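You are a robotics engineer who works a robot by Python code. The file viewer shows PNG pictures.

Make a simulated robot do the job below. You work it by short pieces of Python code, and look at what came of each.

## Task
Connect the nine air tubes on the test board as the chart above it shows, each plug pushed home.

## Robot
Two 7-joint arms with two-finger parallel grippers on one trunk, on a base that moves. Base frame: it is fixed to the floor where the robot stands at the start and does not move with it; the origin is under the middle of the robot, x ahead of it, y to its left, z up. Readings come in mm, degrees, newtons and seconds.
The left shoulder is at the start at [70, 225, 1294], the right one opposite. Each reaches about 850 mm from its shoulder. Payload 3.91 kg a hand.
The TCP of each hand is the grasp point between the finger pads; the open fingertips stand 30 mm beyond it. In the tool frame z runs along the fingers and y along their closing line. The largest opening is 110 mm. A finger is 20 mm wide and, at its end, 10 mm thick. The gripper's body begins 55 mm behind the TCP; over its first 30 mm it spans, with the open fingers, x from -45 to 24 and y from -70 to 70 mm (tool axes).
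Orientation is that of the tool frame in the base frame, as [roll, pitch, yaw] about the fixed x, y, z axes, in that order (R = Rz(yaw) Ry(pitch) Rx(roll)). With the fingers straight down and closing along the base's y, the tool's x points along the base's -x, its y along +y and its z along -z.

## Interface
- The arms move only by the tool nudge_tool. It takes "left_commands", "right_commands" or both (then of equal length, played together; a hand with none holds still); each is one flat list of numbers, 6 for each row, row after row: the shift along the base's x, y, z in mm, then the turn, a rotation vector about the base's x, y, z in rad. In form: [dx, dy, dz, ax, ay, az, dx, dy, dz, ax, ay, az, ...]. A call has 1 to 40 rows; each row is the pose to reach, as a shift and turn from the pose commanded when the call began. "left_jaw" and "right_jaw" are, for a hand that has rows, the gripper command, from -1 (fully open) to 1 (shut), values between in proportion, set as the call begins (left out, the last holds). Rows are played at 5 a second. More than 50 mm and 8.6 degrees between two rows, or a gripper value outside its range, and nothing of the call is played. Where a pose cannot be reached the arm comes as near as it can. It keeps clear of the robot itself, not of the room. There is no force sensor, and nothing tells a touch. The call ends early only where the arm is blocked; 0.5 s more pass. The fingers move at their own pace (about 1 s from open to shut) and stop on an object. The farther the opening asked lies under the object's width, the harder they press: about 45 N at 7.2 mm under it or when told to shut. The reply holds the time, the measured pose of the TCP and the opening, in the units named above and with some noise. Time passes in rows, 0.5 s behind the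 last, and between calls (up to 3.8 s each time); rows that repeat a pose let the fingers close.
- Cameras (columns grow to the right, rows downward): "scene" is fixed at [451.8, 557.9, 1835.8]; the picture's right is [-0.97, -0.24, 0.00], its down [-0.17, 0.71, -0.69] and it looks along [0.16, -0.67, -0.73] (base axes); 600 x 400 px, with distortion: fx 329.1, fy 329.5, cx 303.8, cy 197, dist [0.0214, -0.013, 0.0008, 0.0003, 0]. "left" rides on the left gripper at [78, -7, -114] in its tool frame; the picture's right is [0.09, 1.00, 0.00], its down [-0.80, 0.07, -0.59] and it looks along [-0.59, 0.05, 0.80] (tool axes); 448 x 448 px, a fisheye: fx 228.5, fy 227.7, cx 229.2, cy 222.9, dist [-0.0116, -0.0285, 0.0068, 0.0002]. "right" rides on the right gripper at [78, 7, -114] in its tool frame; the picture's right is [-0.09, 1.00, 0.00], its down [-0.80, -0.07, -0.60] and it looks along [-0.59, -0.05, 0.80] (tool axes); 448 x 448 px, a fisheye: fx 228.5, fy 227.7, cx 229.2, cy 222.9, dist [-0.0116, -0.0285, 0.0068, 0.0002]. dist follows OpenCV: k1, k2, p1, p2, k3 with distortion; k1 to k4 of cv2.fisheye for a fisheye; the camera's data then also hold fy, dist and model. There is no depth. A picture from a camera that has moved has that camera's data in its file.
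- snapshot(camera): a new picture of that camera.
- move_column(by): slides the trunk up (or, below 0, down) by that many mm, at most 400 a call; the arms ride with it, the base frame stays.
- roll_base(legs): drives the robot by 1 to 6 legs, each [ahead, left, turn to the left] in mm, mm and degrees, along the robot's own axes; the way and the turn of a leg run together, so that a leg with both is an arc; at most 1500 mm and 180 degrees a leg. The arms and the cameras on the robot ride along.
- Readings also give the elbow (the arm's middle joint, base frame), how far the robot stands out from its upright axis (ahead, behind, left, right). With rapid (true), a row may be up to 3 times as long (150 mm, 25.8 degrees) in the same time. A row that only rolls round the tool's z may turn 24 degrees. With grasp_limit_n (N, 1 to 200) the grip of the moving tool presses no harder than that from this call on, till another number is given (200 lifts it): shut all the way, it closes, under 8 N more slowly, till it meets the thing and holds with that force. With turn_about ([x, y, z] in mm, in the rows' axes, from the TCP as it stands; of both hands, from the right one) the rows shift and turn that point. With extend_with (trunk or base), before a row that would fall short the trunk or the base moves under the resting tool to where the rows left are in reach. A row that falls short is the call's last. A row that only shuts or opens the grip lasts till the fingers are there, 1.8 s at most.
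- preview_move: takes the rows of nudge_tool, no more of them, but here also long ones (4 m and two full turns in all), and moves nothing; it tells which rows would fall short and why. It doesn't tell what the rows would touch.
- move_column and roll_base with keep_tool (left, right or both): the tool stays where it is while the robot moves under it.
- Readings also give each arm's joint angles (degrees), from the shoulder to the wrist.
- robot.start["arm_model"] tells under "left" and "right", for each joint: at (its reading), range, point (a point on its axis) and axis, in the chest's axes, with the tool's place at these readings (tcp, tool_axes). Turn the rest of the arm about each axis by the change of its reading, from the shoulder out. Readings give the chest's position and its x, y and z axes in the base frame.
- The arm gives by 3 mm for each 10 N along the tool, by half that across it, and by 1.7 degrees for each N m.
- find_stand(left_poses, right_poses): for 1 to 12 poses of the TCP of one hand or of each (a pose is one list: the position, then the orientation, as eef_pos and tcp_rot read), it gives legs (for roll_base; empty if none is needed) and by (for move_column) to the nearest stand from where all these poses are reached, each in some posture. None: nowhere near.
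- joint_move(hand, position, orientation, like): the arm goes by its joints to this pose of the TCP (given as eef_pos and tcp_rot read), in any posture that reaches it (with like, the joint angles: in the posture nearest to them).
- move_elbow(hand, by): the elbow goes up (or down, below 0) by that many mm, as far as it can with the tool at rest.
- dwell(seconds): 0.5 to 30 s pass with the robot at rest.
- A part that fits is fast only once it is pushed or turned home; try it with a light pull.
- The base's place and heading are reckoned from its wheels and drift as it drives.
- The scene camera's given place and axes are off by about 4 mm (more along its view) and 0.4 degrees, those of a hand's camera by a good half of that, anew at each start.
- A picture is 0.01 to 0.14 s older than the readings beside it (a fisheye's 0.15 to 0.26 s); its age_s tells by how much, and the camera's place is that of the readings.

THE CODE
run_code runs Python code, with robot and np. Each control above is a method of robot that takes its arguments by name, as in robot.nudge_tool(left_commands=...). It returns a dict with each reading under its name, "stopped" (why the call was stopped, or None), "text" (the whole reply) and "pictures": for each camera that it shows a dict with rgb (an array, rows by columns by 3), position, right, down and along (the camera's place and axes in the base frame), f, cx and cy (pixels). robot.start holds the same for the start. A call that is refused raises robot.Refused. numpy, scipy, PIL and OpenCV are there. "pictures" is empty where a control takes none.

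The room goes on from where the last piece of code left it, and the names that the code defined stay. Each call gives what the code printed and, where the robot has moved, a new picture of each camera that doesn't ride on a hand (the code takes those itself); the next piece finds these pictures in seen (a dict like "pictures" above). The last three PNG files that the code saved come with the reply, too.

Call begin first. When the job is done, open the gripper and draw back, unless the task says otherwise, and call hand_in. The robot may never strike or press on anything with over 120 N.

Request:
begin()

```text
The code runs in /workdir/runs/start0.
t: 0.0
left_eef_pos: [304.3, 35.5, 1327.0]
left_tcp_rot: [180.0, -0.1, 180.0]
left_grip_width: 110.0
left_joint angles: [168.6, 20.6, -112.6, 115.2, -61.6, 69.0, -172.1]
left_elbow: [132.6, 316.3, 1573.3]
right_eef_pos: [376.5, -235.3, 1319.1]
right_tcp_rot: [180.0, -0.2, -180.0]
right_grip_width: 109.8
right_joint angles: [-4.9, 146.5, 37.8, 112.3, -82.1, 60.5, 139.9]
right_elbow: [106.9, -381.8, 1548.2]
trunk travel left (down, up): [-789.0, 151.0]
robot x, y, heading: [0.3, 0.4, -0.1]
stands out: [429.0, 265.0, 381.0, 459.0]
chest position: [3.4, -0.4, 1294.0]
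chest axes: [[1.0, 0.0, -0.0025], [0.0, 1.0, 0.0007], [0.0025, -0.0007, 1.0]]
at 0 s; pictures: scene
```

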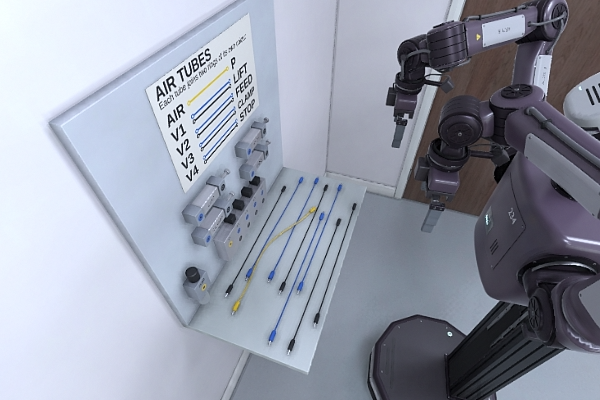

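```python
import pprint
for k,v in robot.start.items():
    if k!='pictures': 
        print(k); pprint.pprint(v)
print({k:(v if k!='rgb' else v.shape) for k,v in robot.start['pictures']['scene'].items()})
from PIL import Image
import cv2
def save(p,name,scale=2):
    im=Image.fromarray(p['rgb']); im=im.resize((im.width*scale,im.height*scale),Image.LANCZOS); im.save(name)
save(robot.start['pictures']['scene'],'scene.png',3)
l=robot.snapshot(camera='left'); r=robot.snapshot(camera='right')
print(l['text']); print({k:(v if k!='rgb' else v.shape) for k,v in l['pictures']['left'].items()})
save(l['pictures']['left'],'l.png'); save(r['pictures']['right'],'r.png')
print([m for m in dir(robot) if not m.startswith('_')])
```

```text
stopped
None
text
('t: 0.0\n'
 'left_eef_pos: [304.3, 35.5, 1327.0]\n'
 'left_tcp_rot: [180.0, -0.1, 180.0]\n'
 'left_grip_width: 110.0\n'
 'left_joint angles: [168.6, 20.6, -112.6, 115.2, -61.6, 69.0, -172.1]\n'
 'left_elbow: [132.6, 316.3, 1573.3]\n'
 'right_eef_pos: [376.5, -235.3, 1319.1]\n'
 'right_tcp_rot: [180.0, -0.2, -180.0]\n'
 'right_grip_width: 109.8\n'
 'right_joint angles: [-4.9, 146.5, 37.8, 112.3, -82.1, 60.5, 139.9]\n'
 'right_elbow: [106.9, -381.8, 1548.2]\n'
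 'trunk travel left (down, up): [-789.0, 151.0]\n'
 'robot x, y, heading: [0.3, 0.4, -0.1]\n'
 'stands out: [429.0, 265.0, 381.0, 459.0]\n'
 'chest position: [3.4, -0.4, 1294.0]\n'
 'chest axes: [[1.0, 0.0, -0.0025], [0.0, 1.0, 0.0007], [0.0025, -0.0007, '
 '1.0]]')
t
0.0
left_eef_pos
[304.3, 35.5, 1327.0]
left_tcp_rot
[180.0, -0.1, 180.0]
left_grip_width
110.0
left_joint angles
[168.6, 20.6, -112.6, 115.2, -61.6, 69.0, -172.1]
left_elbow
[132.6, 316.3, 1573.3]
right_eef_pos
[376.5, -235.3, 1319.1]
right_tcp_rot
[180.0, -0.2, -180.0]
right_grip_width
109.8
right_joint angles
[-4.9, 146.5, 37.8, 112.3, -82.1, 60.5, 139.9]
right_elbow
[106.9, -381.8, 1548.2]
trunk travel left (down, up)
[-789.0, 151.0]
robot x, y, heading
[0.3, 0.4, -0.1]
stands out
[429.0, 265.0, 381.0, 459.0]
chest position
[3.4, -0.4, 1294.0]
chest axes
[[1.0, 0.0, -0.0025], [0.0, 1.0, 0.0007], [0.0025, -0.0007, 1.0]]
arm_model
{'left': {'at': [168.62, 20.59, -112.55, 115.16, -61.56, 68.98, -172.1],
          'axis': [[0.0, -1.0, 0.0007],
                   [-0.9808, 0.0001, 0.1949],
                   [-0.1824, -0.3523, -0.9179],
                   [0.8795, 0.3588, -0.3125],
                   [-0.3519, 0.0486, -0.9348],
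                   [0.1373, 0.9905, -0.0002],
                   [-0.0035, 0.0007, 1.0]],
          'point': [[66.7, 155.9, 0.2],
                    [66.7, 225.9, 0.2],
                    [83.1, 257.6, 82.8],
                    [130.2, 314.3, 280.5],
                    [228.5, 47.7, 251.0],
                    [298.0, 38.1, 224.4],
                    [298.2, 38.0, 169.4]],
          'range': [[-66.0, 170.0],
                    [-23.0, 147.0],
                    [-147.0, 147.0],
                    [2.0, 144.0],
                    [-84.0, 84.0],
                    [-115.0, 115.0],
                    [-172.0, 172.0]],
          'slides': [False, False, False, False, False, False, False],
          'tcp': [298.6, 37.9, 34.4],
          'tool_axes': [[-1.0, -0.0001, -0.0035],
                        [-0.0001, 1.0, -0.0007],
                        [0.0035, -0.0007, -1.0]]},
 'right': {'at': [-4.92, 146.48, 37.77, 112.27, -82.12, 60.51, 139.94],
           'axis': [[0.0, -1.0, 0.0007],
                    [-0.9965, 0.0001, 0.0832],
                    [0.0693, -0.5517, 0.8312],
                    [-0.5741, 0.6593, 0.4855],
                    [0.3734, -0.3169, 0.8719],
                    [0.6431, 0.7658, 0.0029],
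                    [0.0042, 0.0003, -1.0]],
           'point': [[66.7, -154.1, 0.5],
                     [66.7, -224.1, 0.5],
                     [73.0, -273.7, 75.3],
                     [103.8, -379.4, 255.3],
                     [319.0, -191.4, 254.4],
                     [369.1, -233.4, 217.7],
                     [369.4, -233.3, 162.7]],
           'range': [[-66.0, 170.0],
                     [-23.0, 147.0],
                     [-147.0, 147.0],
                     [2.0, 144.0],
                     [-84.0, 84.0],
                     [-115.0, 115.0],
                     [-172.0, 172.0]],
           'slides': [False, False, False, False, False, False, False],
           'tcp': [369.9, -233.3, 27.7],
           'tool_axes': [[-1.0, -0.0006, -0.0042],
                         [-0.0006, 1.0, 0.0003],
                         [0.0042, 0.0003, -1.0]]}}
{'position': array([ 451.8,  557.9, 1835.8]), 'right': array([-0.9717, -0.2362,  0.    ]), 'down': array([-0.1717,  0.7064, -0.6867]), 'along': array([ 0.1622, -0.6673, -0.7269]), 'f': 329.1, 'cx': 303.8, 'cy': 197.0, 'fy': 329.5, 'dist': array([ 0.0214, -0.013 ,  0.0008,  0.0003,  0.    ]), 'model': 'radial', 'age_s': 0.051, 'rgb': (400, 600, 3)}
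taken
{'position': array([ 227.6,   28.9, 1440.5]), 'right': array([-8.810e-02,  9.961e-01, -2.000e-04]), 'down': array([0.8026, 0.0711, 0.5923]), 'along': array([ 0.5899,  0.052 , -0.8058]), 'f': 228.5, 'cx': 229.2, 'cy': 222.9, 'fy': 227.7, 'dist': array([-0.0116, -0.0285,  0.0068,  0.0002]), 'model': 'fisheye', 'age_s': 0.23, 'rgb': (448, 448, 3)}
['Refused', 'start']
at 0 s; pictures: scene.png, l.png, r.png
```

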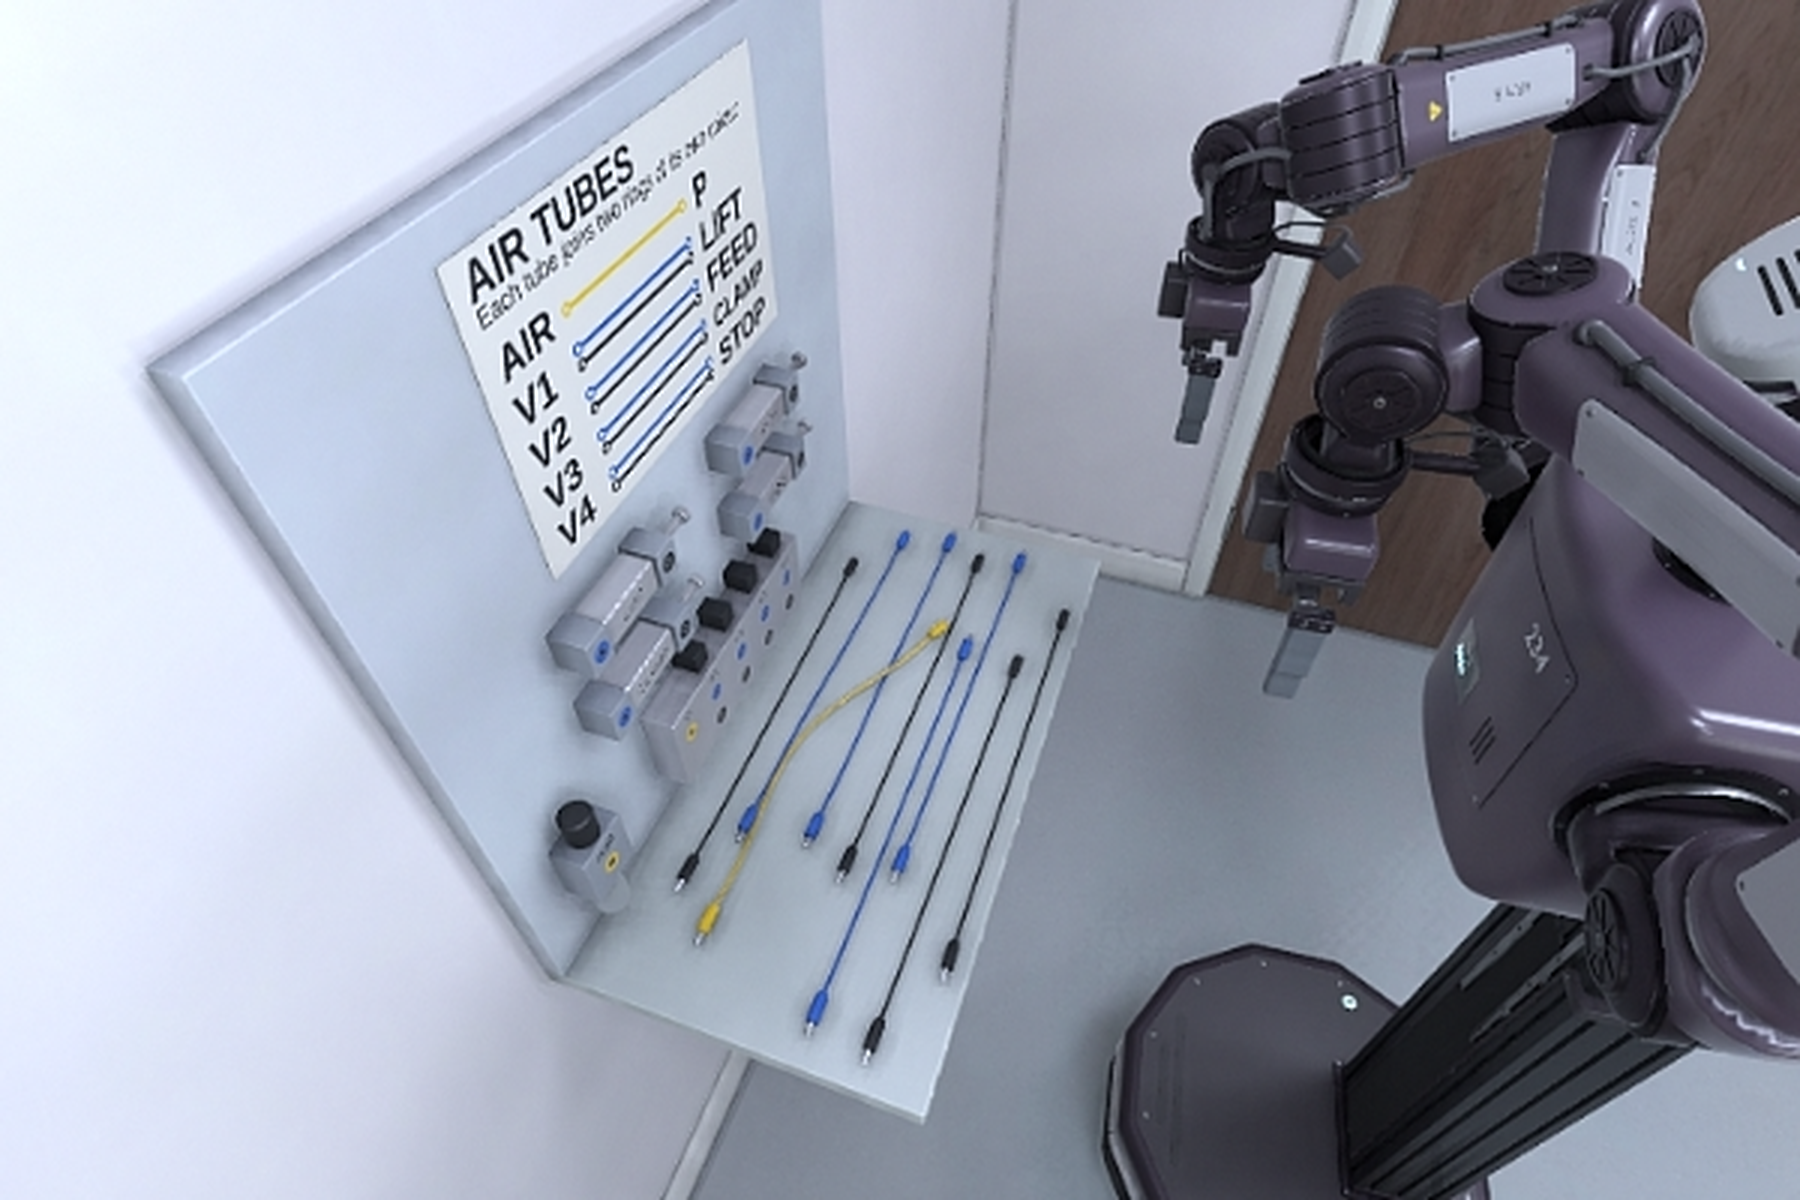

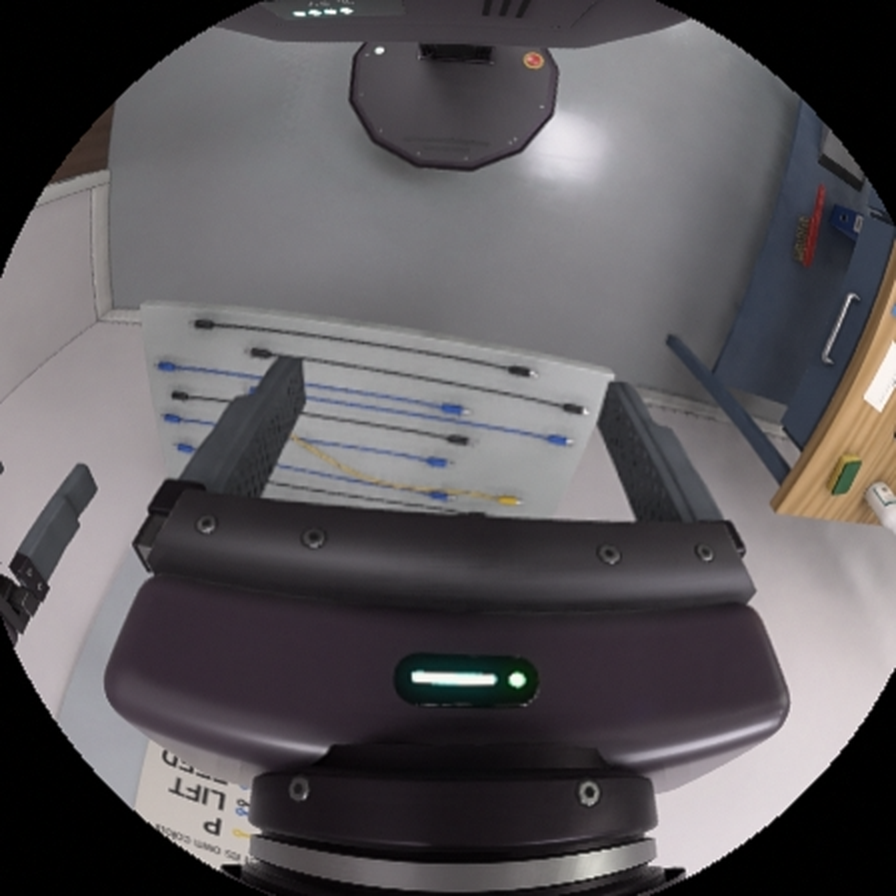

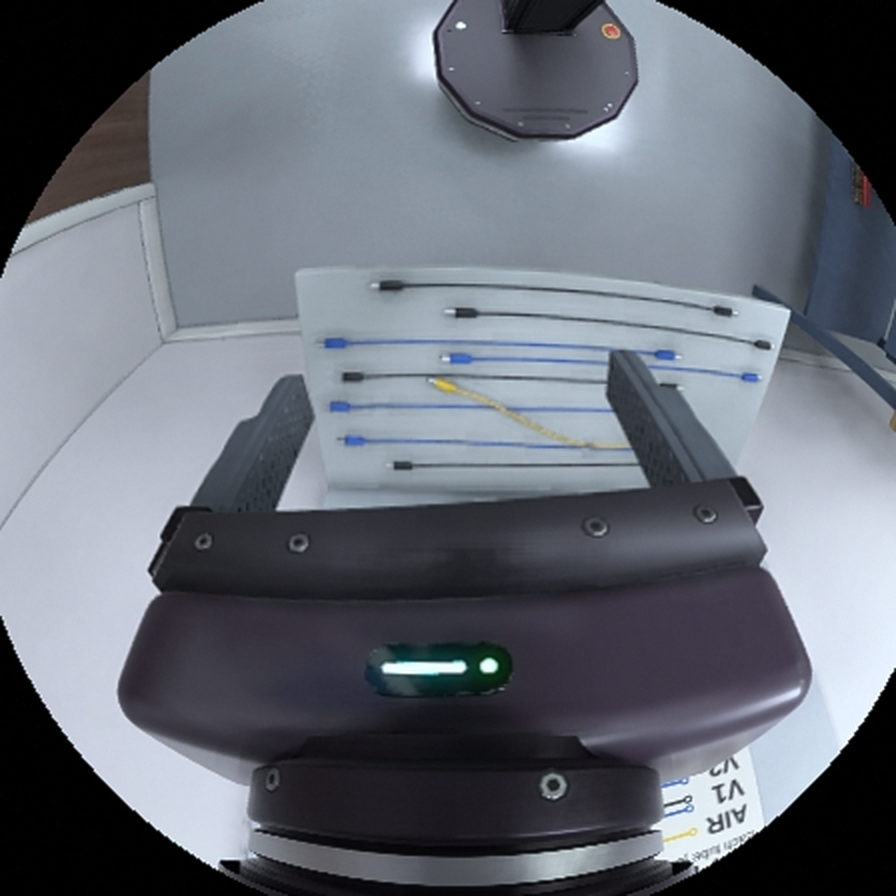

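```python
from scipy.spatial.transform import Rotation as Rot
from scipy.optimize import least_squares
np.set_printoptions(precision=2,suppress=True,linewidth=160)
def Rc(p): return np.stack([p['right'],p['down'],p['along']],1)
def ray(p,uv):
    uv=np.array(uv,float).reshape(-1,1,2)
    K=np.array([[p['f'],0,p['cx']],[0,p['fy'],p['cy']],[0,0,1]])
    if p['model']=='fisheye':
        x=(uv[:,0,0]-p['cx'])/p['f']; y=(uv[:,0,1]-p['cy'])/p['fy']
        td=np.hypot(x,y); k=p['dist']; t=td.copy()
        for i in range(20):
            f=t*(1+k[0]*t**2+k[1]*t**4+k[2]*t**6+k[3]*t**8)-td
            df=1+3*k[0]*t**2+5*k[1]*t**4+7*k[2]*t**6+9*k[3]*t**8
            t-=f/df
        s=np.sin(t)/np.maximum(td,1e-9)
        d=np.stack([x*s,y*s,np.cos(t)],1)
    else:
        n=cv2.undistortPoints(uv,K,np.array(p['dist']))[:,0]
        d=np.c_[n,np.ones(len(n))]; d/=np.linalg.norm(d,axis=1)[:,None]
    d=d@Rc(p).T
    d/=np.linalg.norm(d,axis=1)[:,None]
    return d if len(d)>1 else d[0]
def proj(p,X):
    X=np.array(X,float); one=X.ndim==1; X=X.reshape(-1,3)
    c=(X-p['position'])@Rc(p); k=p['dist']
    if p['model']=='fisheye':
        r=np.hypot(c[:,0],c[:,1]); t=np.arctan2(r,c[:,2])
        td=t*(1+k[0]*t**2+k[1]*t**4+k[2]*t**6+k[3]*t**8)
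        s=td/np.maximum(r,1e-9); x=c[:,0]*s; y=c[:,1]*s
    else:
        a=c[:,0]/c[:,2]; b=c[:,1]/c[:,2]; r2=a*a+b*b; rad=1+k[0]*r2+k[1]*r2**2+k[4]*r2**3
        x=a*rad+2*k[2]*a*b+k[3]*(r2+2*a*a); y=b*rad+k[2]*(r2+2*b*b)+2*k[3]*a*b
    o=np.stack([x*p['f']+p['cx'],y*p['fy']+p['cy']],1)
    return o[0] if one else o
def tri(obs):
    A=np.zeros((3,3)); b=np.zeros(3)
    for p,uv in obs:
        d=ray(p,uv); M=np.eye(3)-np.outer(d,d); A+=M; b+=M@p['position']
    X=np.linalg.solve(A,b)
    return X,[np.round(proj(p,X)-uv,1) for p,uv in obs]
def onplane(p,uv,P0,n):
    d=ray(p,uv); n=np.array(n,float)
    t=((np.array(P0)-p['position'])@n)/(d@n)
    return p['position']+d*np.array(t)[...,None]
S0=robot.start['pictures']['scene']; L0=l['pictures']['left']; R0=r['pictures']['right']
def u(x,y,s): return np.array([(x+.5)/s-.5,(y+.5)/s-.5])
print('corner front left',tri([(S0,u(925,1115,3)),(L0,u(613,372,2)),(R0,u(790,308,2))]))
print('corner front right',tri([(S0,u(1100,562,3)),(L0,u(141,304,2)),(R0,u(296,270,2))]))
print('black plug',tri([(S0,u(951,953,3)),(L0,u(519,371,2)),(R0,u(723,311,2))]))
print('black plug',tri([(S0,u(1063,620,3)),(L0,u(204,324,2)),(R0,u(390,286,2))]))
print('yel',tri([(S0,u(938,630,3)),(R0,u(445,385,2))]))
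print('yel',tri([(S0,u(708,918,3)),(L0,u(508,500,2))]))
X,_=tri([(S0,u(925,1115,3)),(L0,u(613,372,2)),(R0,u(790,308,2))])
for q in [(565,975),(850,502)]:
    print(onplane(S0,u(*q,3),X,[0,0,1]))
```

```text
corner front left (array([502.77, 287.12, 849.01]), [array([1.1, 0.4]), array([0.5, 0.3]), array([-0.6,  0.7])])
corner front right (array([ 422.71, -459.08,  853.11]), [array([1.2, 0.8]), array([-0.1, -0. ]), array([-0.4,  2.2])])
black plug (array([511.08, 140.26, 861.95]), [array([0.8, 0.3]), array([0.2, 0. ]), array([-0.4,  0.8])])
black plug (array([ 460.53, -333.19,  859.66]), [array([0.8, 0.6]), array([-0.1,  0.2]), array([-0.3,  1.2])])
yel (array([ 617.38, -277.74,  857.97]), [array([0.7, 0.8]), array([-0.4,  1.4])])
yel (array([765.5 , 161.87, 856.86]), [array([0.2, 0.4]), array([-0.3,  0.3])])
[886.02 246.88 849.01]
[ 807.15 -506.59  849.01]
at 0 s; pictures: none, as the robot has not moved
```

```python
def eul2R(e): return Rot.from_euler('xyz',e,degrees=True).as_matrix()
def R2eul(R): return Rot.from_matrix(R).as_euler('xyz',degrees=True)
def Rz(a): return Rot.from_euler('z',a,degrees=True).as_matrix()
def Ry(a): return Rot.from_euler('y',a,degrees=True).as_matrix()
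def Rx(a): return Rot.from_euler('x',a,degrees=True).as_matrix()
ST=dict(robot.start)
def upd(r):
    for k,v in r.items():
        if k not in('pictures',): ST[k]=v
    return r
def meas(h): return np.array(ST[h+'_eef_pos'],float), eul2R(ST[h+'_tcp_rot'])
CMD={h:meas(h) for h in('left','right')}
def sync(h): CMD[h]=meas(h)
def rows_for(h,wps,step=40,astep=7.5,start=None):
    p0,R0_=CMD[h]; p,R=start if start else (p0,R0_); out=[]
    for (q,Q) in wps:
        q=np.array(q,float); rv=Rot.from_matrix(Q@R.T).as_rotvec()
        n=int(max(1,np.ceil(np.linalg.norm(q-p)/step),np.ceil(np.degrees(np.linalg.norm(rv))/astep)))
        for i in range(1,n+1):
            out.append((p+(q-p)*i/n, Rot.from_rotvec(rv*i/n).as_matrix()@R))
        p,R=q,Q
    return out
def flat(h,poses):
    p0,R0_=CMD[h]; o=[]
    for p,R in poses: o+=list(p-p0)+list(Rot.from_matrix(R@R0_.T).as_rotvec())
    return [float(x) for x in o]
def preview(h,wps,**k):
    poses=rows_for(h,wps,**k)[:40]
    r=robot.preview_move(**{h+'_commands':flat(h,poses)}); return r['text']
def play(h,poses,jaw=None,quiet=False,**kw):
    r=None
    while poses:
        ch,poses=poses[:40],poses[40:]
        a={h+'_commands':flat(h,ch)}
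        if jaw is not None: a[h+'_jaw']=float(jaw)
        a.update(kw)
        r=upd(robot.nudge_tool(**a))
        CMD[h]=ch[-1]
        p,R=meas(h); e=p-CMD[h][0]; ea=np.degrees(Rot.from_matrix(R@CMD[h][1].T).as_rotvec())
        if r['stopped']:
            print('STOPPED',r['stopped']); print(r['text']); sync(h); raise RuntimeError('stopped')
    if not quiet: print(h,'t',ST['t'],'pos',p,'err',e,'aerr',ea,'grip',ST[h+'_grip_width'],'q',ST[h+'_joint angles'])
    return r
def move(h,wps,step=40,astep=7.5,jaw=None,hold=0,quiet=False,**kw):
    poses=rows_for(h,wps,step,astep); poses+= [poses[-1]]*hold
    return play(h,poses,jaw,quiet,**kw)
def jmove(h,p,R,like=None):
    a=dict(hand=h,position=[float(x) for x in p],orientation=[float(x) for x in R2eul(R)])
    if like is not None: a['like']=[float(x) for x in like]
    r=upd(robot.joint_move(**a)); CMD[h]=(np.array(p,float),R)
    pm,Rm=meas(h)
    print(h,'jmove',r['stopped'],pm,pm-p,np.degrees(Rot.from_matrix(Rm@R.T).as_rotvec()),ST[h+'_joint angles'])
    if r['stopped']: print(r['text']); sync(h); raise RuntimeError('stopped')
    return r
PICS=[]
def snap(h):
    r=robot.snapshot(camera=h); p=r['pictures'][h]
    if h!='scene': p['tcp']=meas(h); p['cmd']=CMD[h]; p['grip']=ST[h+'_grip_width']
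    p['h']=h; p['id']=len(PICS); PICS.append(p); return p
DOWN=eul2R([180,0,180])
YAW=-6.1
def TR(pitch,yaw=0,roll=0): # pitch 0: down, 90: horizontal toward the board
    return Rz(YAW+yaw)@Ry(-pitch)@DOWN@Rz(roll)
print(TR(90))
print(preview('right',[([470,-220,1250],TR(80))]))
print(preview('left',[([470,120,1250],TR(80))]))
print(robot.snapshot(camera='right').keys())
```

```text
[[-0.    0.11  0.99]
 [ 0.    0.99 -0.11]
 [-1.    0.   -0.  ]]
right hand would fall short: row 8, 9, 10, 11 (row 8: joint 4, 5, 7 at its end (1 is at the shoulder); short by 5.0 mm and 4.0 degrees; the last pose is in reach with the trunk moved by 100.0 mm; with extend_with the robot looks for a place from which the rows are in reach)
left hand would fall short: row 9, 10, 11 (row 9: joint 4, 5 at its end (1 is at the shoulder); short by 13.0 mm and 5.0 degrees; the last pose is in reach with the trunk moved by 50.0 mm; with extend_with the robot looks for a place from which the rows are in reach)
dict_keys(['stopped', 'text', 'taken', 'pictures'])
at 0 s; pictures: scene
```

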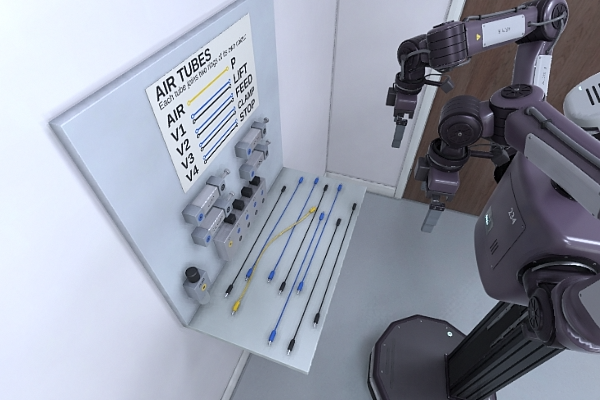

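```python
AM=robot.start['arm_model']
def fk(h,q,chest=None,full=False):
    m=AM[h]; R=np.eye(3); t=np.zeros(3); pts=[]; axs=[]
    for i in range(7):
        a=np.array(m['axis'][i]); a=a/np.linalg.norm(a); P=np.array(m['point'][i])
        pts.append(R@P+t); axs.append(R@a)
        Ri=Rot.from_rotvec(a*np.radians(q[i]-m['at'][i])).as_matrix()
        t=R@(P-Ri@P)+t; R=R@Ri
    p=R@np.array(m['tcp'])+t; T=R@np.array(m['tool_axes']).T
    cp,cR=chest if chest is not None else (np.array(ST['chest position']),np.array(ST['chest axes']).T)
    if full: return cR@p+cp,cR@T,np.array(pts)@cR.T+cp,np.array(axs)@cR.T
    return cR@p+cp,cR@T
for h in CMD: print(fk(h,ST[h+'_joint angles'])[0],meas(h)[0])
print(preview('right',[([560,-220,1200],TR(65))]))
print(preview('left',[([590,60,1200],TR(65))]))
```

```text
[ 302.09   37.89 1327.32] [ 304.3   35.5 1327. ]
[ 373.3  -233.55 1320.67] [ 376.5 -235.3 1319.1]
every row is in reach
every row is in reach
at 0 s; pictures: scene
```

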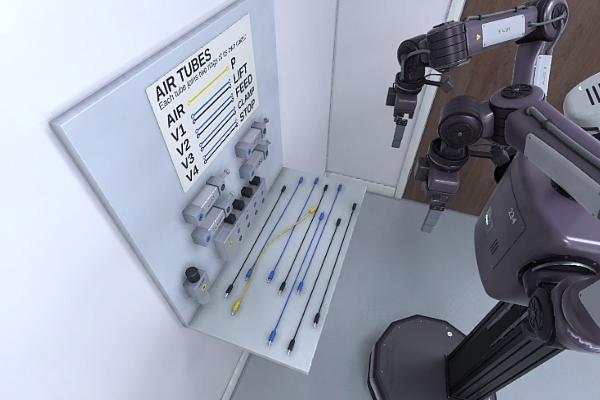

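```python
move('right',[([560,-220,1200],TR(65))])
move('left',[([590,60,1200],TR(65))],hold=2)
a=snap('right'); b=snap('left')
def show(p,name,scale=3,rot=True,box=None):
    im=Image.fromarray(p['rgb'])
    if box: im=im.crop(box)
    im=im.resize((im.width*scale,im.height*scale),Image.BICUBIC)
    if rot: im=im.rotate(180)
    im.save(name)
show(a,'r.png',box=(0,0,448,280),scale=4); show(b,'l.png',box=(0,0,448,280),scale=4)
```

```text
right t 2.9 pos [ 556.2 -217.3 1200.3] err [-3.8  2.7  0.3] aerr [0.05 0.09 0.19] grip 109.8 q [-39.0, 131.9, 43.2, 129.5, -51.6, -42.5, 165.1]
left t 6.3 pos [ 591.1   61.8 1199.8] err [ 1.1  1.8 -0.2] aerr [-0.05 -0.1   0.21] grip 110.0 q [149.4, 3.5, -146.2, 117.7, -32.5, -29.5, -171.9]
at 6 s; pictures: scene, r.png, l.png
```

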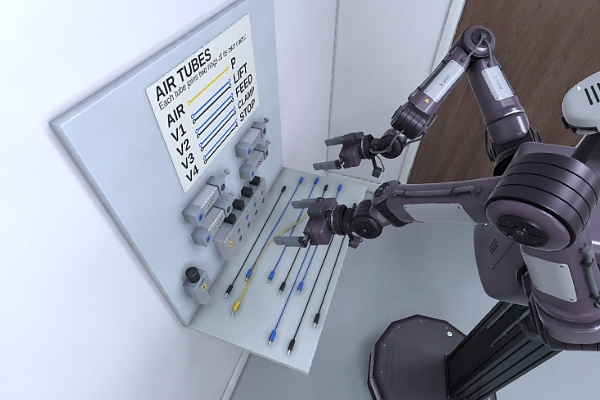

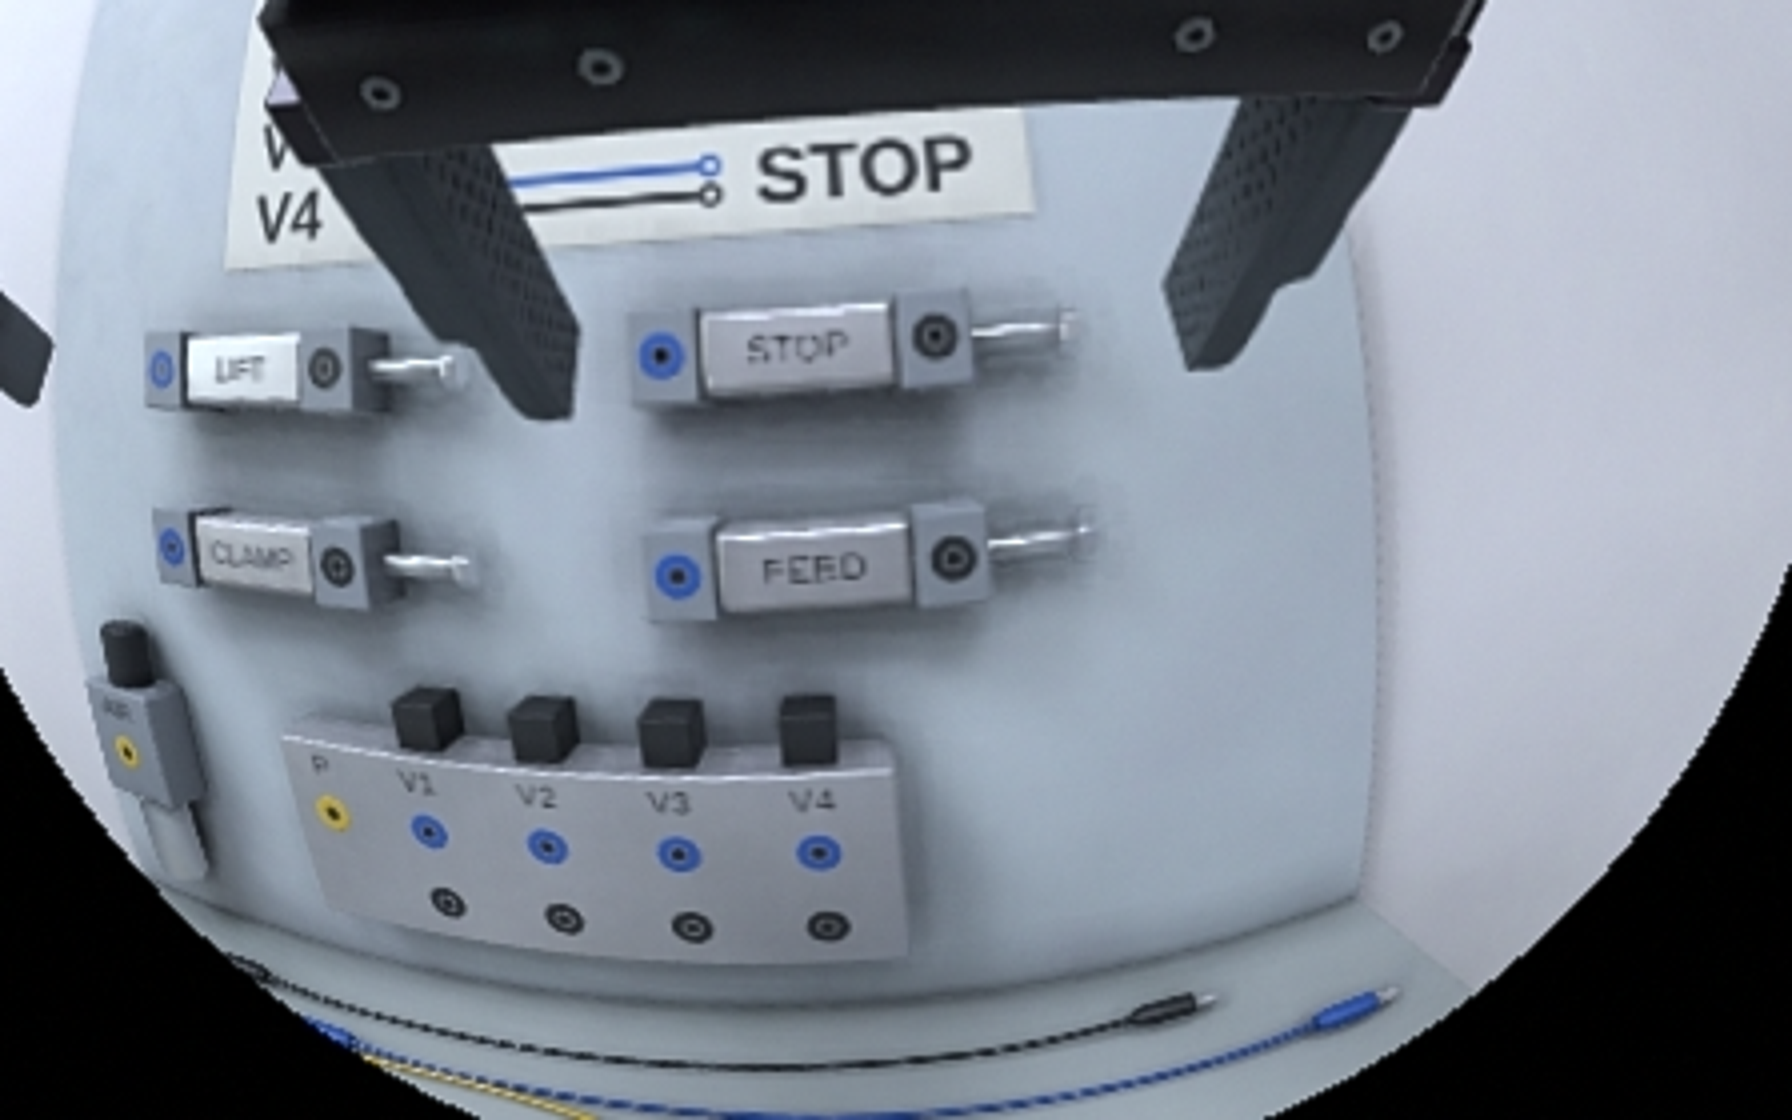

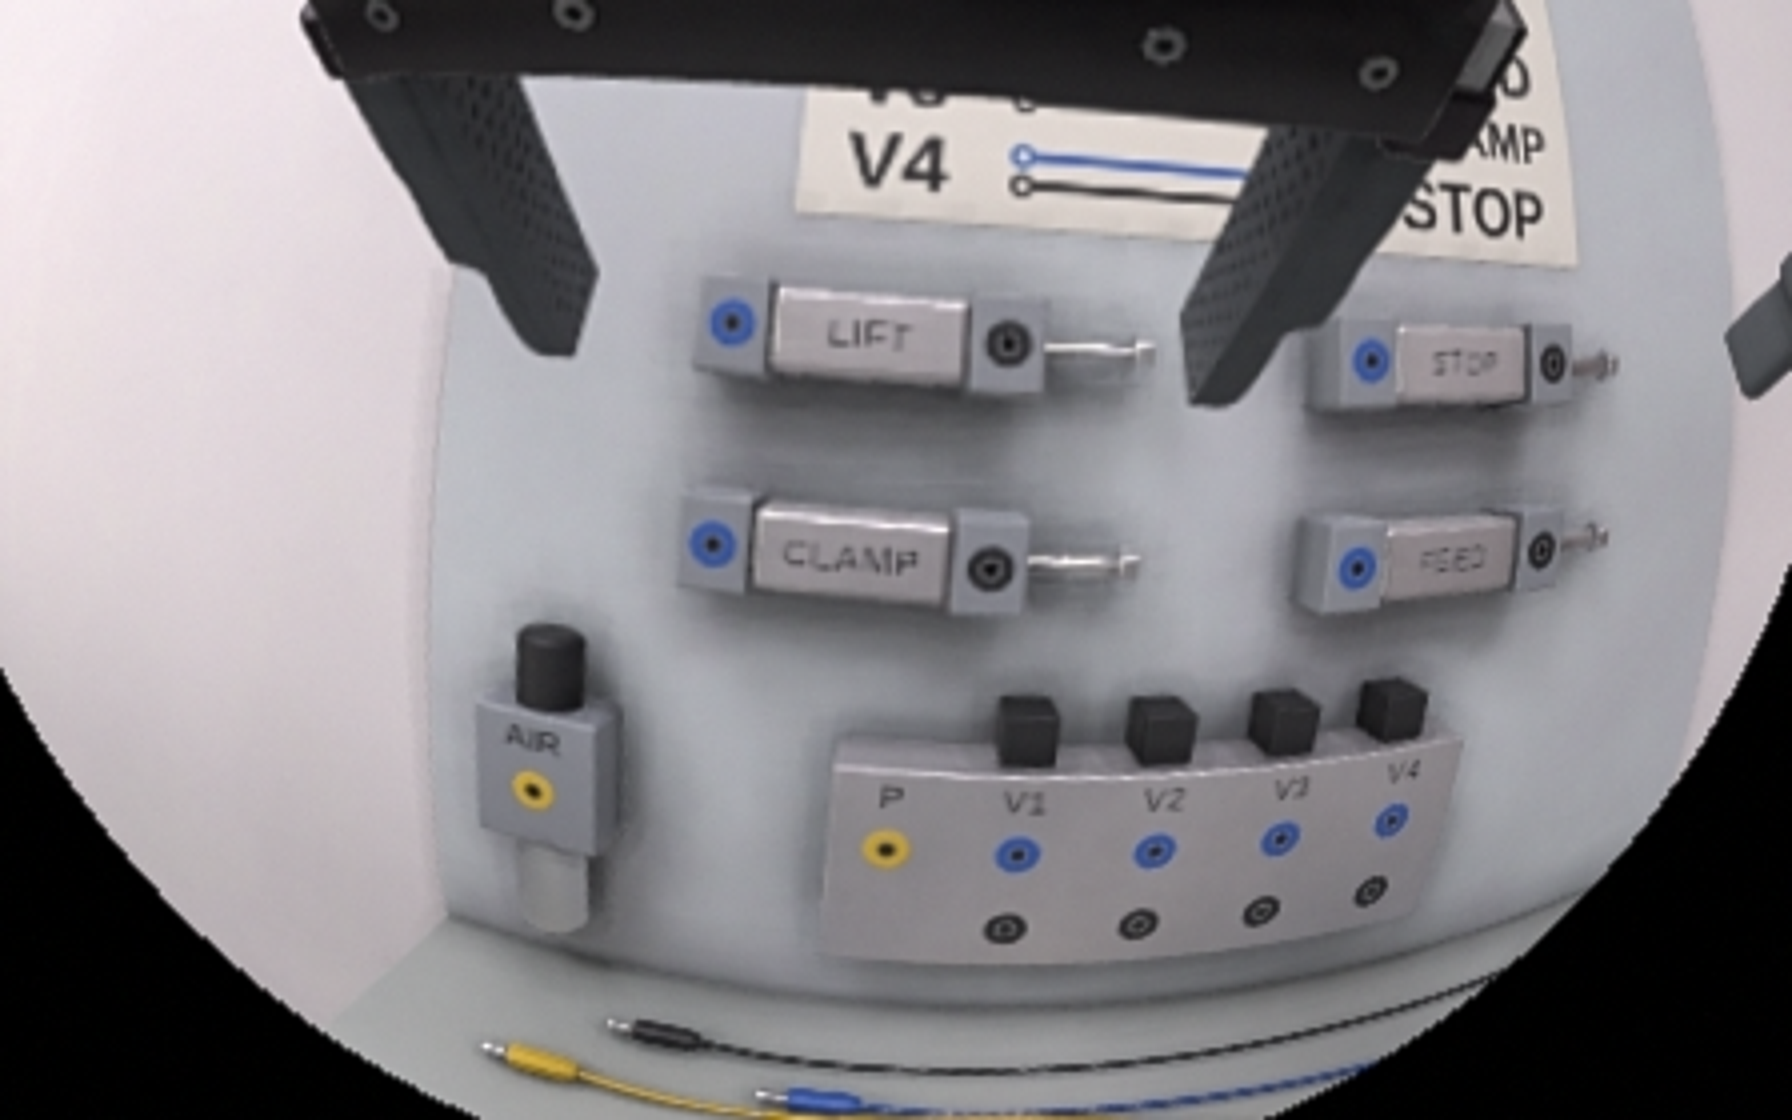

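```python
upd(robot.dwell(seconds=0.5))
for h in CMD: print(h,meas(h)[0]-CMD[h][0])
def ur(x,y,s=4,W=448,H=280): return np.array([W-1-((x+.5)/s-.5),H-1-((y+.5)/s-.5)])
obsR=dict(LIFTb=(162,369),LIFTk=(324,368),CLAMPb=(172,546),CLAMPk=(337,566),STOPb=(660,355),STOPk=(934,336),FEEDb=(677,576),FEEDk=(954,558),AIR=(127,751),P=(333,813),V1b=(429,831),V2b=(547,847),V3b=(679,854),V4b=(819,852),V1k=(448,902),V2k=(564,918),V3k=(692,927),V4k=(828,926))
obsL=dict(LIFTb=(732,322),LIFTk=(1009,343),CLAMPb=(713,544),CLAMPk=(990,568),STOPb=(1371,361),STOPk=(1554,364),FEEDb=(1357,569),FEEDk=(1542,550),AIR=(533,791),P=(886,849),V1b=(1017,855),V2b=(1154,851),V3b=(1280,839),V4b=(1391,820),V1k=(1005,929),V2k=(1138,923),V3k=(1261,911),V4k=(1371,891))
PORT={}
for k in obsR:
    X,e=tri([(a,ur(*obsR[k])),(b,ur(*obsL[k]))]); PORT[k]=X; print(k,X,Rz(-YAW)@X,e)
```

```text
left [ 1.   1.8 -0.2]
right [-4.1  2.8  0.5]
LIFTb [ 822.58  103.03 1205.9 ] [ 806.97  189.86 1205.9 ] [array([0.1, 1.4]), array([ 0.1, -1.8])]
LIFTk [ 807.99   -7.18 1205.77] [ 804.18   78.73 1205.77] [array([0.1, 1.6]), array([ 0.1, -1.8])]
CLAMPb [ 822.68  103.08 1115.37] [ 807.07  189.91 1115.37] [array([0. , 1.1]), array([ 0.1, -1.3])]
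CLAMPk [ 809.26   -6.86 1115.66] [ 805.41   79.18 1115.66] [array([0. , 1.3]), array([ 0.1, -1.5])]
STOPb [ 789.12 -165.84 1205.51] [ 802.27  -81.05 1205.51] [array([0.1, 1.5]), array([ 0.1, -1.4])]
STOPk [ 775.05 -274.33 1205.3 ] [ 799.81 -190.41 1205.3 ] [array([0.1, 1.5]), array([ 0. , -1.3])]
FEEDb [ 789.2  -166.08 1115.49] [ 802.38  -81.28 1115.49] [array([0.1, 1.3]), array([ 0. , -1.2])]
FEEDk [ 776.06 -275.17 1115.92] [ 800.91 -191.15 1115.92] [array([0.1, 1.4]), array([ 0. , -1.2])]
AIR [832.01 179.29 983.98] [808.24 266.68 983.98] [array([-0. ,  0.6]), array([ 0.1, -0.7])]
P [812.89  23.13 984.57] [805.83 109.38 984.57] [array([-0. ,  0.9]), array([ 0.1, -1.1])]
V1b [806.45 -31.92 984.69] [805.27  53.96 984.69] [array([0. , 0.9]), array([ 0.1, -0.9])]
V2b [798.7  -91.6  985.08] [803.91  -6.21 985.08] [array([0. , 1.1]), array([ 0. , -1.1])]
V3b [ 791.49 -151.49  985.47] [803.1  -66.52 985.47] [array([0.1, 1. ]), array([ 0. , -0.9])]
V4b [ 784.28 -210.92  986.  ] [ 802.25 -126.39  986.  ] [array([0.1, 1. ]), array([-0. , -0.9])]
V1k [805.96 -32.03 942.77] [804.8   53.8  942.77] [array([0. , 0.8]), array([ 0. , -0.8])]
V2k [798.71 -91.69 943.73] [803.94  -6.29 943.73] [array([0., 1.]), array([ 0., -1.])]
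V3k [ 791.   -151.23  943.86] [802.59 -66.32 943.86] [array([0.1, 0.9]), array([ 0. , -0.8])]
V4k [ 783.58 -210.7   944.32] [ 801.53 -126.24  944.32] [array([0.1, 0.9]), array([-0. , -0.8])]
at 7 s; pictures: scene
```

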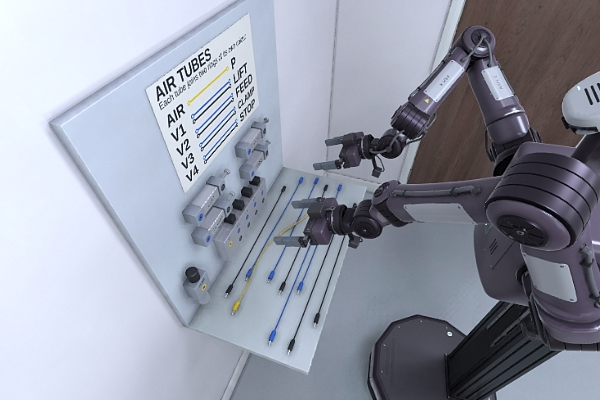

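```python
print(preview('right',[([560,-190,1380],TR(85))]))
move('right',[([560,-190,1380],TR(85))],hold=3)
c=snap('right'); show(c,'r.png',box=(0,0,448,280),scale=4)
```

```text
every row is in reach
right t 9.1 pos [ 559.  -188.2 1379.6] err [-1.   1.8 -0.4] aerr [0.19 0.08 0.09] grip 109.8 q [-32.5, 133.3, 62.0, 126.9, -66.7, -44.5, 168.8]
at 9 s; pictures: scene, r.png
```

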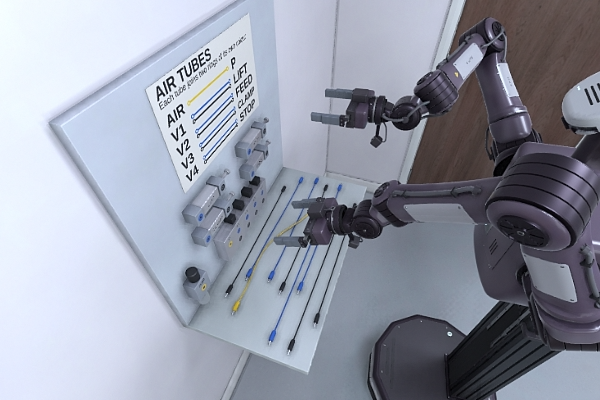

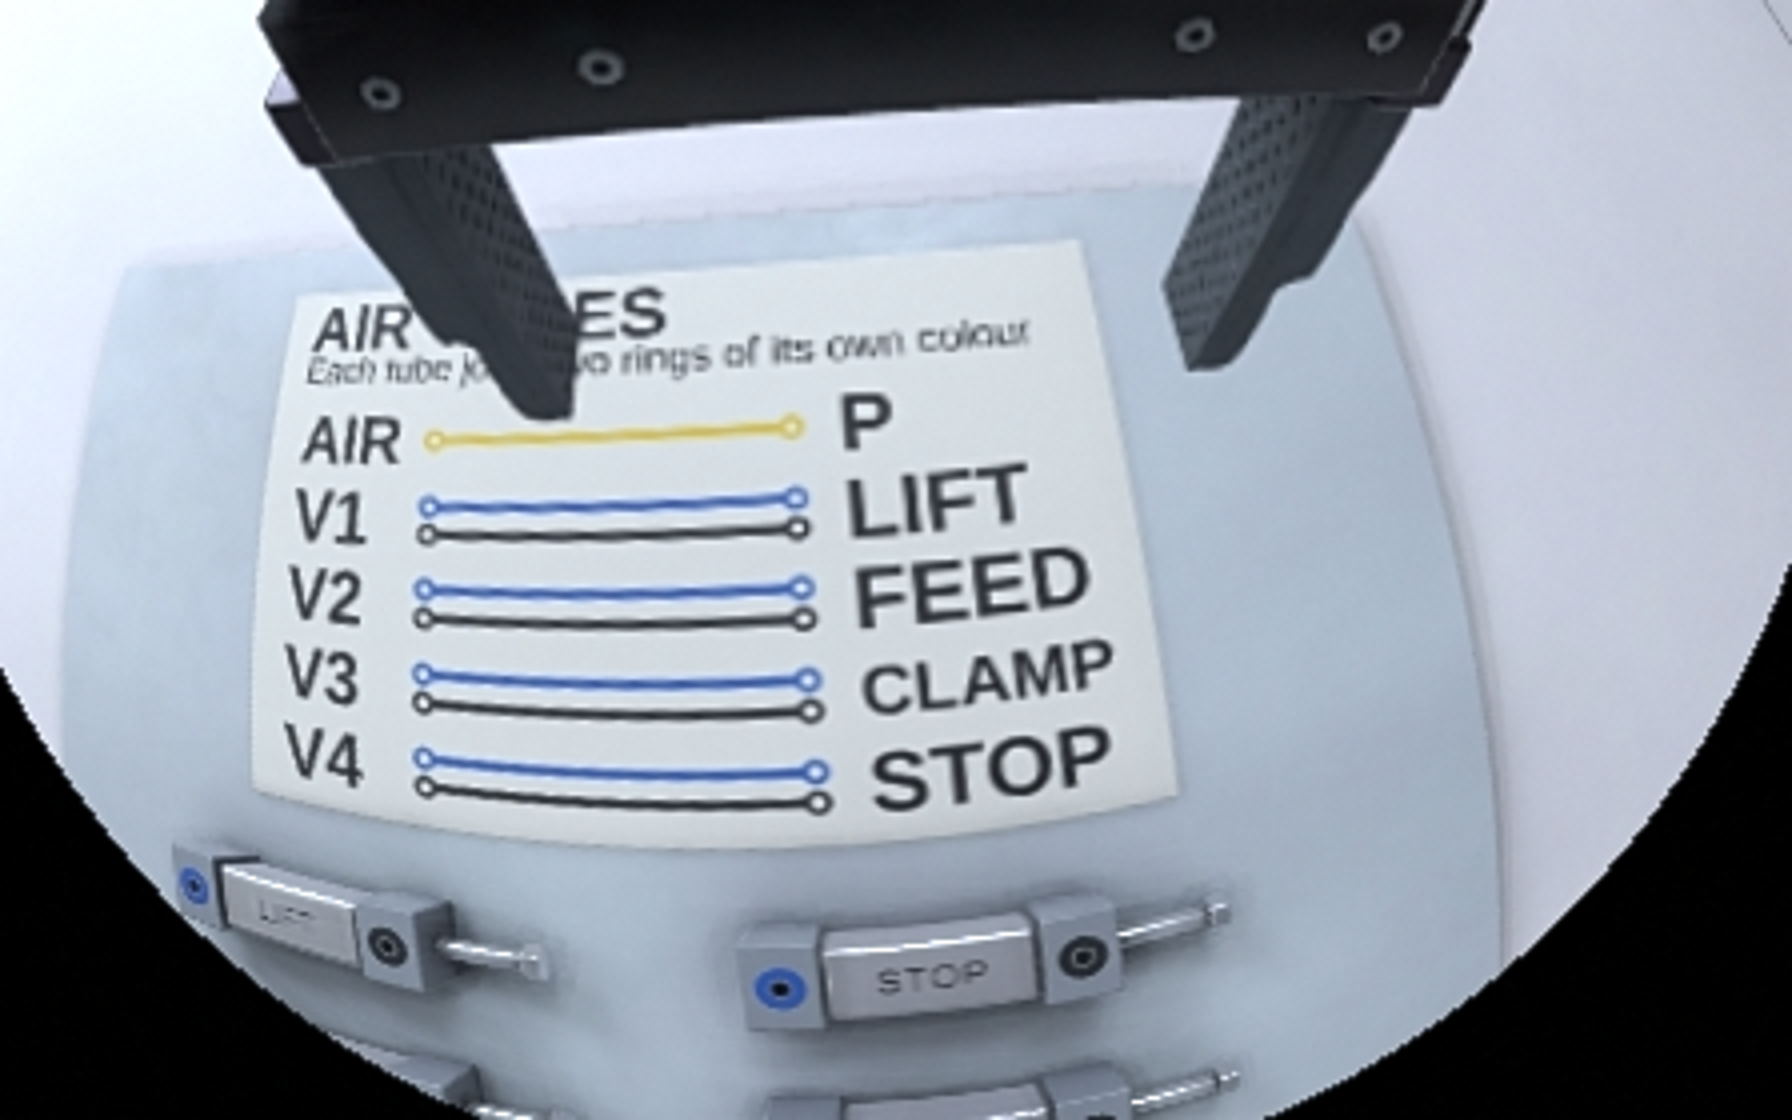

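```python
import time
CAL=[a,b,c]
for tgt in [([640,-200,1180],TR(55)),([660,-250,1080],TR(45,15)),([600,-300,1050],TR(20,0))]:
    print(preview('right',[tgt]))
    move('right',[tgt],hold=4); CAL.append(snap('right'))
for i in (1,2,3): show(CAL[-i],f'r{i}.png',box=(0,0,448,280),scale=4)
```

```text
every row is in reach
right t 11.9 pos [ 642.8 -198.3 1181. ] err [2.8 1.7 1. ] aerr [ 0.16 -0.12 -0.15] grip 109.8 q [-55.5, 138.5, 57.5, 106.7, -52.8, -29.6, 155.3]
every row is in reach
right t 13.5 pos [ 661.2 -249.1 1080. ] err [1.2 0.9 0. ] aerr [ 0.22 -0.07  0.31] grip 109.8 q [-59.1, 133.4, 42.2, 97.6, -27.9, -11.4, 129.2]
every row is in reach
right t 15.2 pos [ 600.7 -301.3 1050.8] err [ 0.7 -1.3  0.8] aerr [ 0.07 -0.21  0.03] grip 109.8 q [-57.2, 136.7, 42.0, 93.1, -51.9, 5.7, 144.0]
at 15 s; pictures: scene, r1.png, r2.png, r3.png
```

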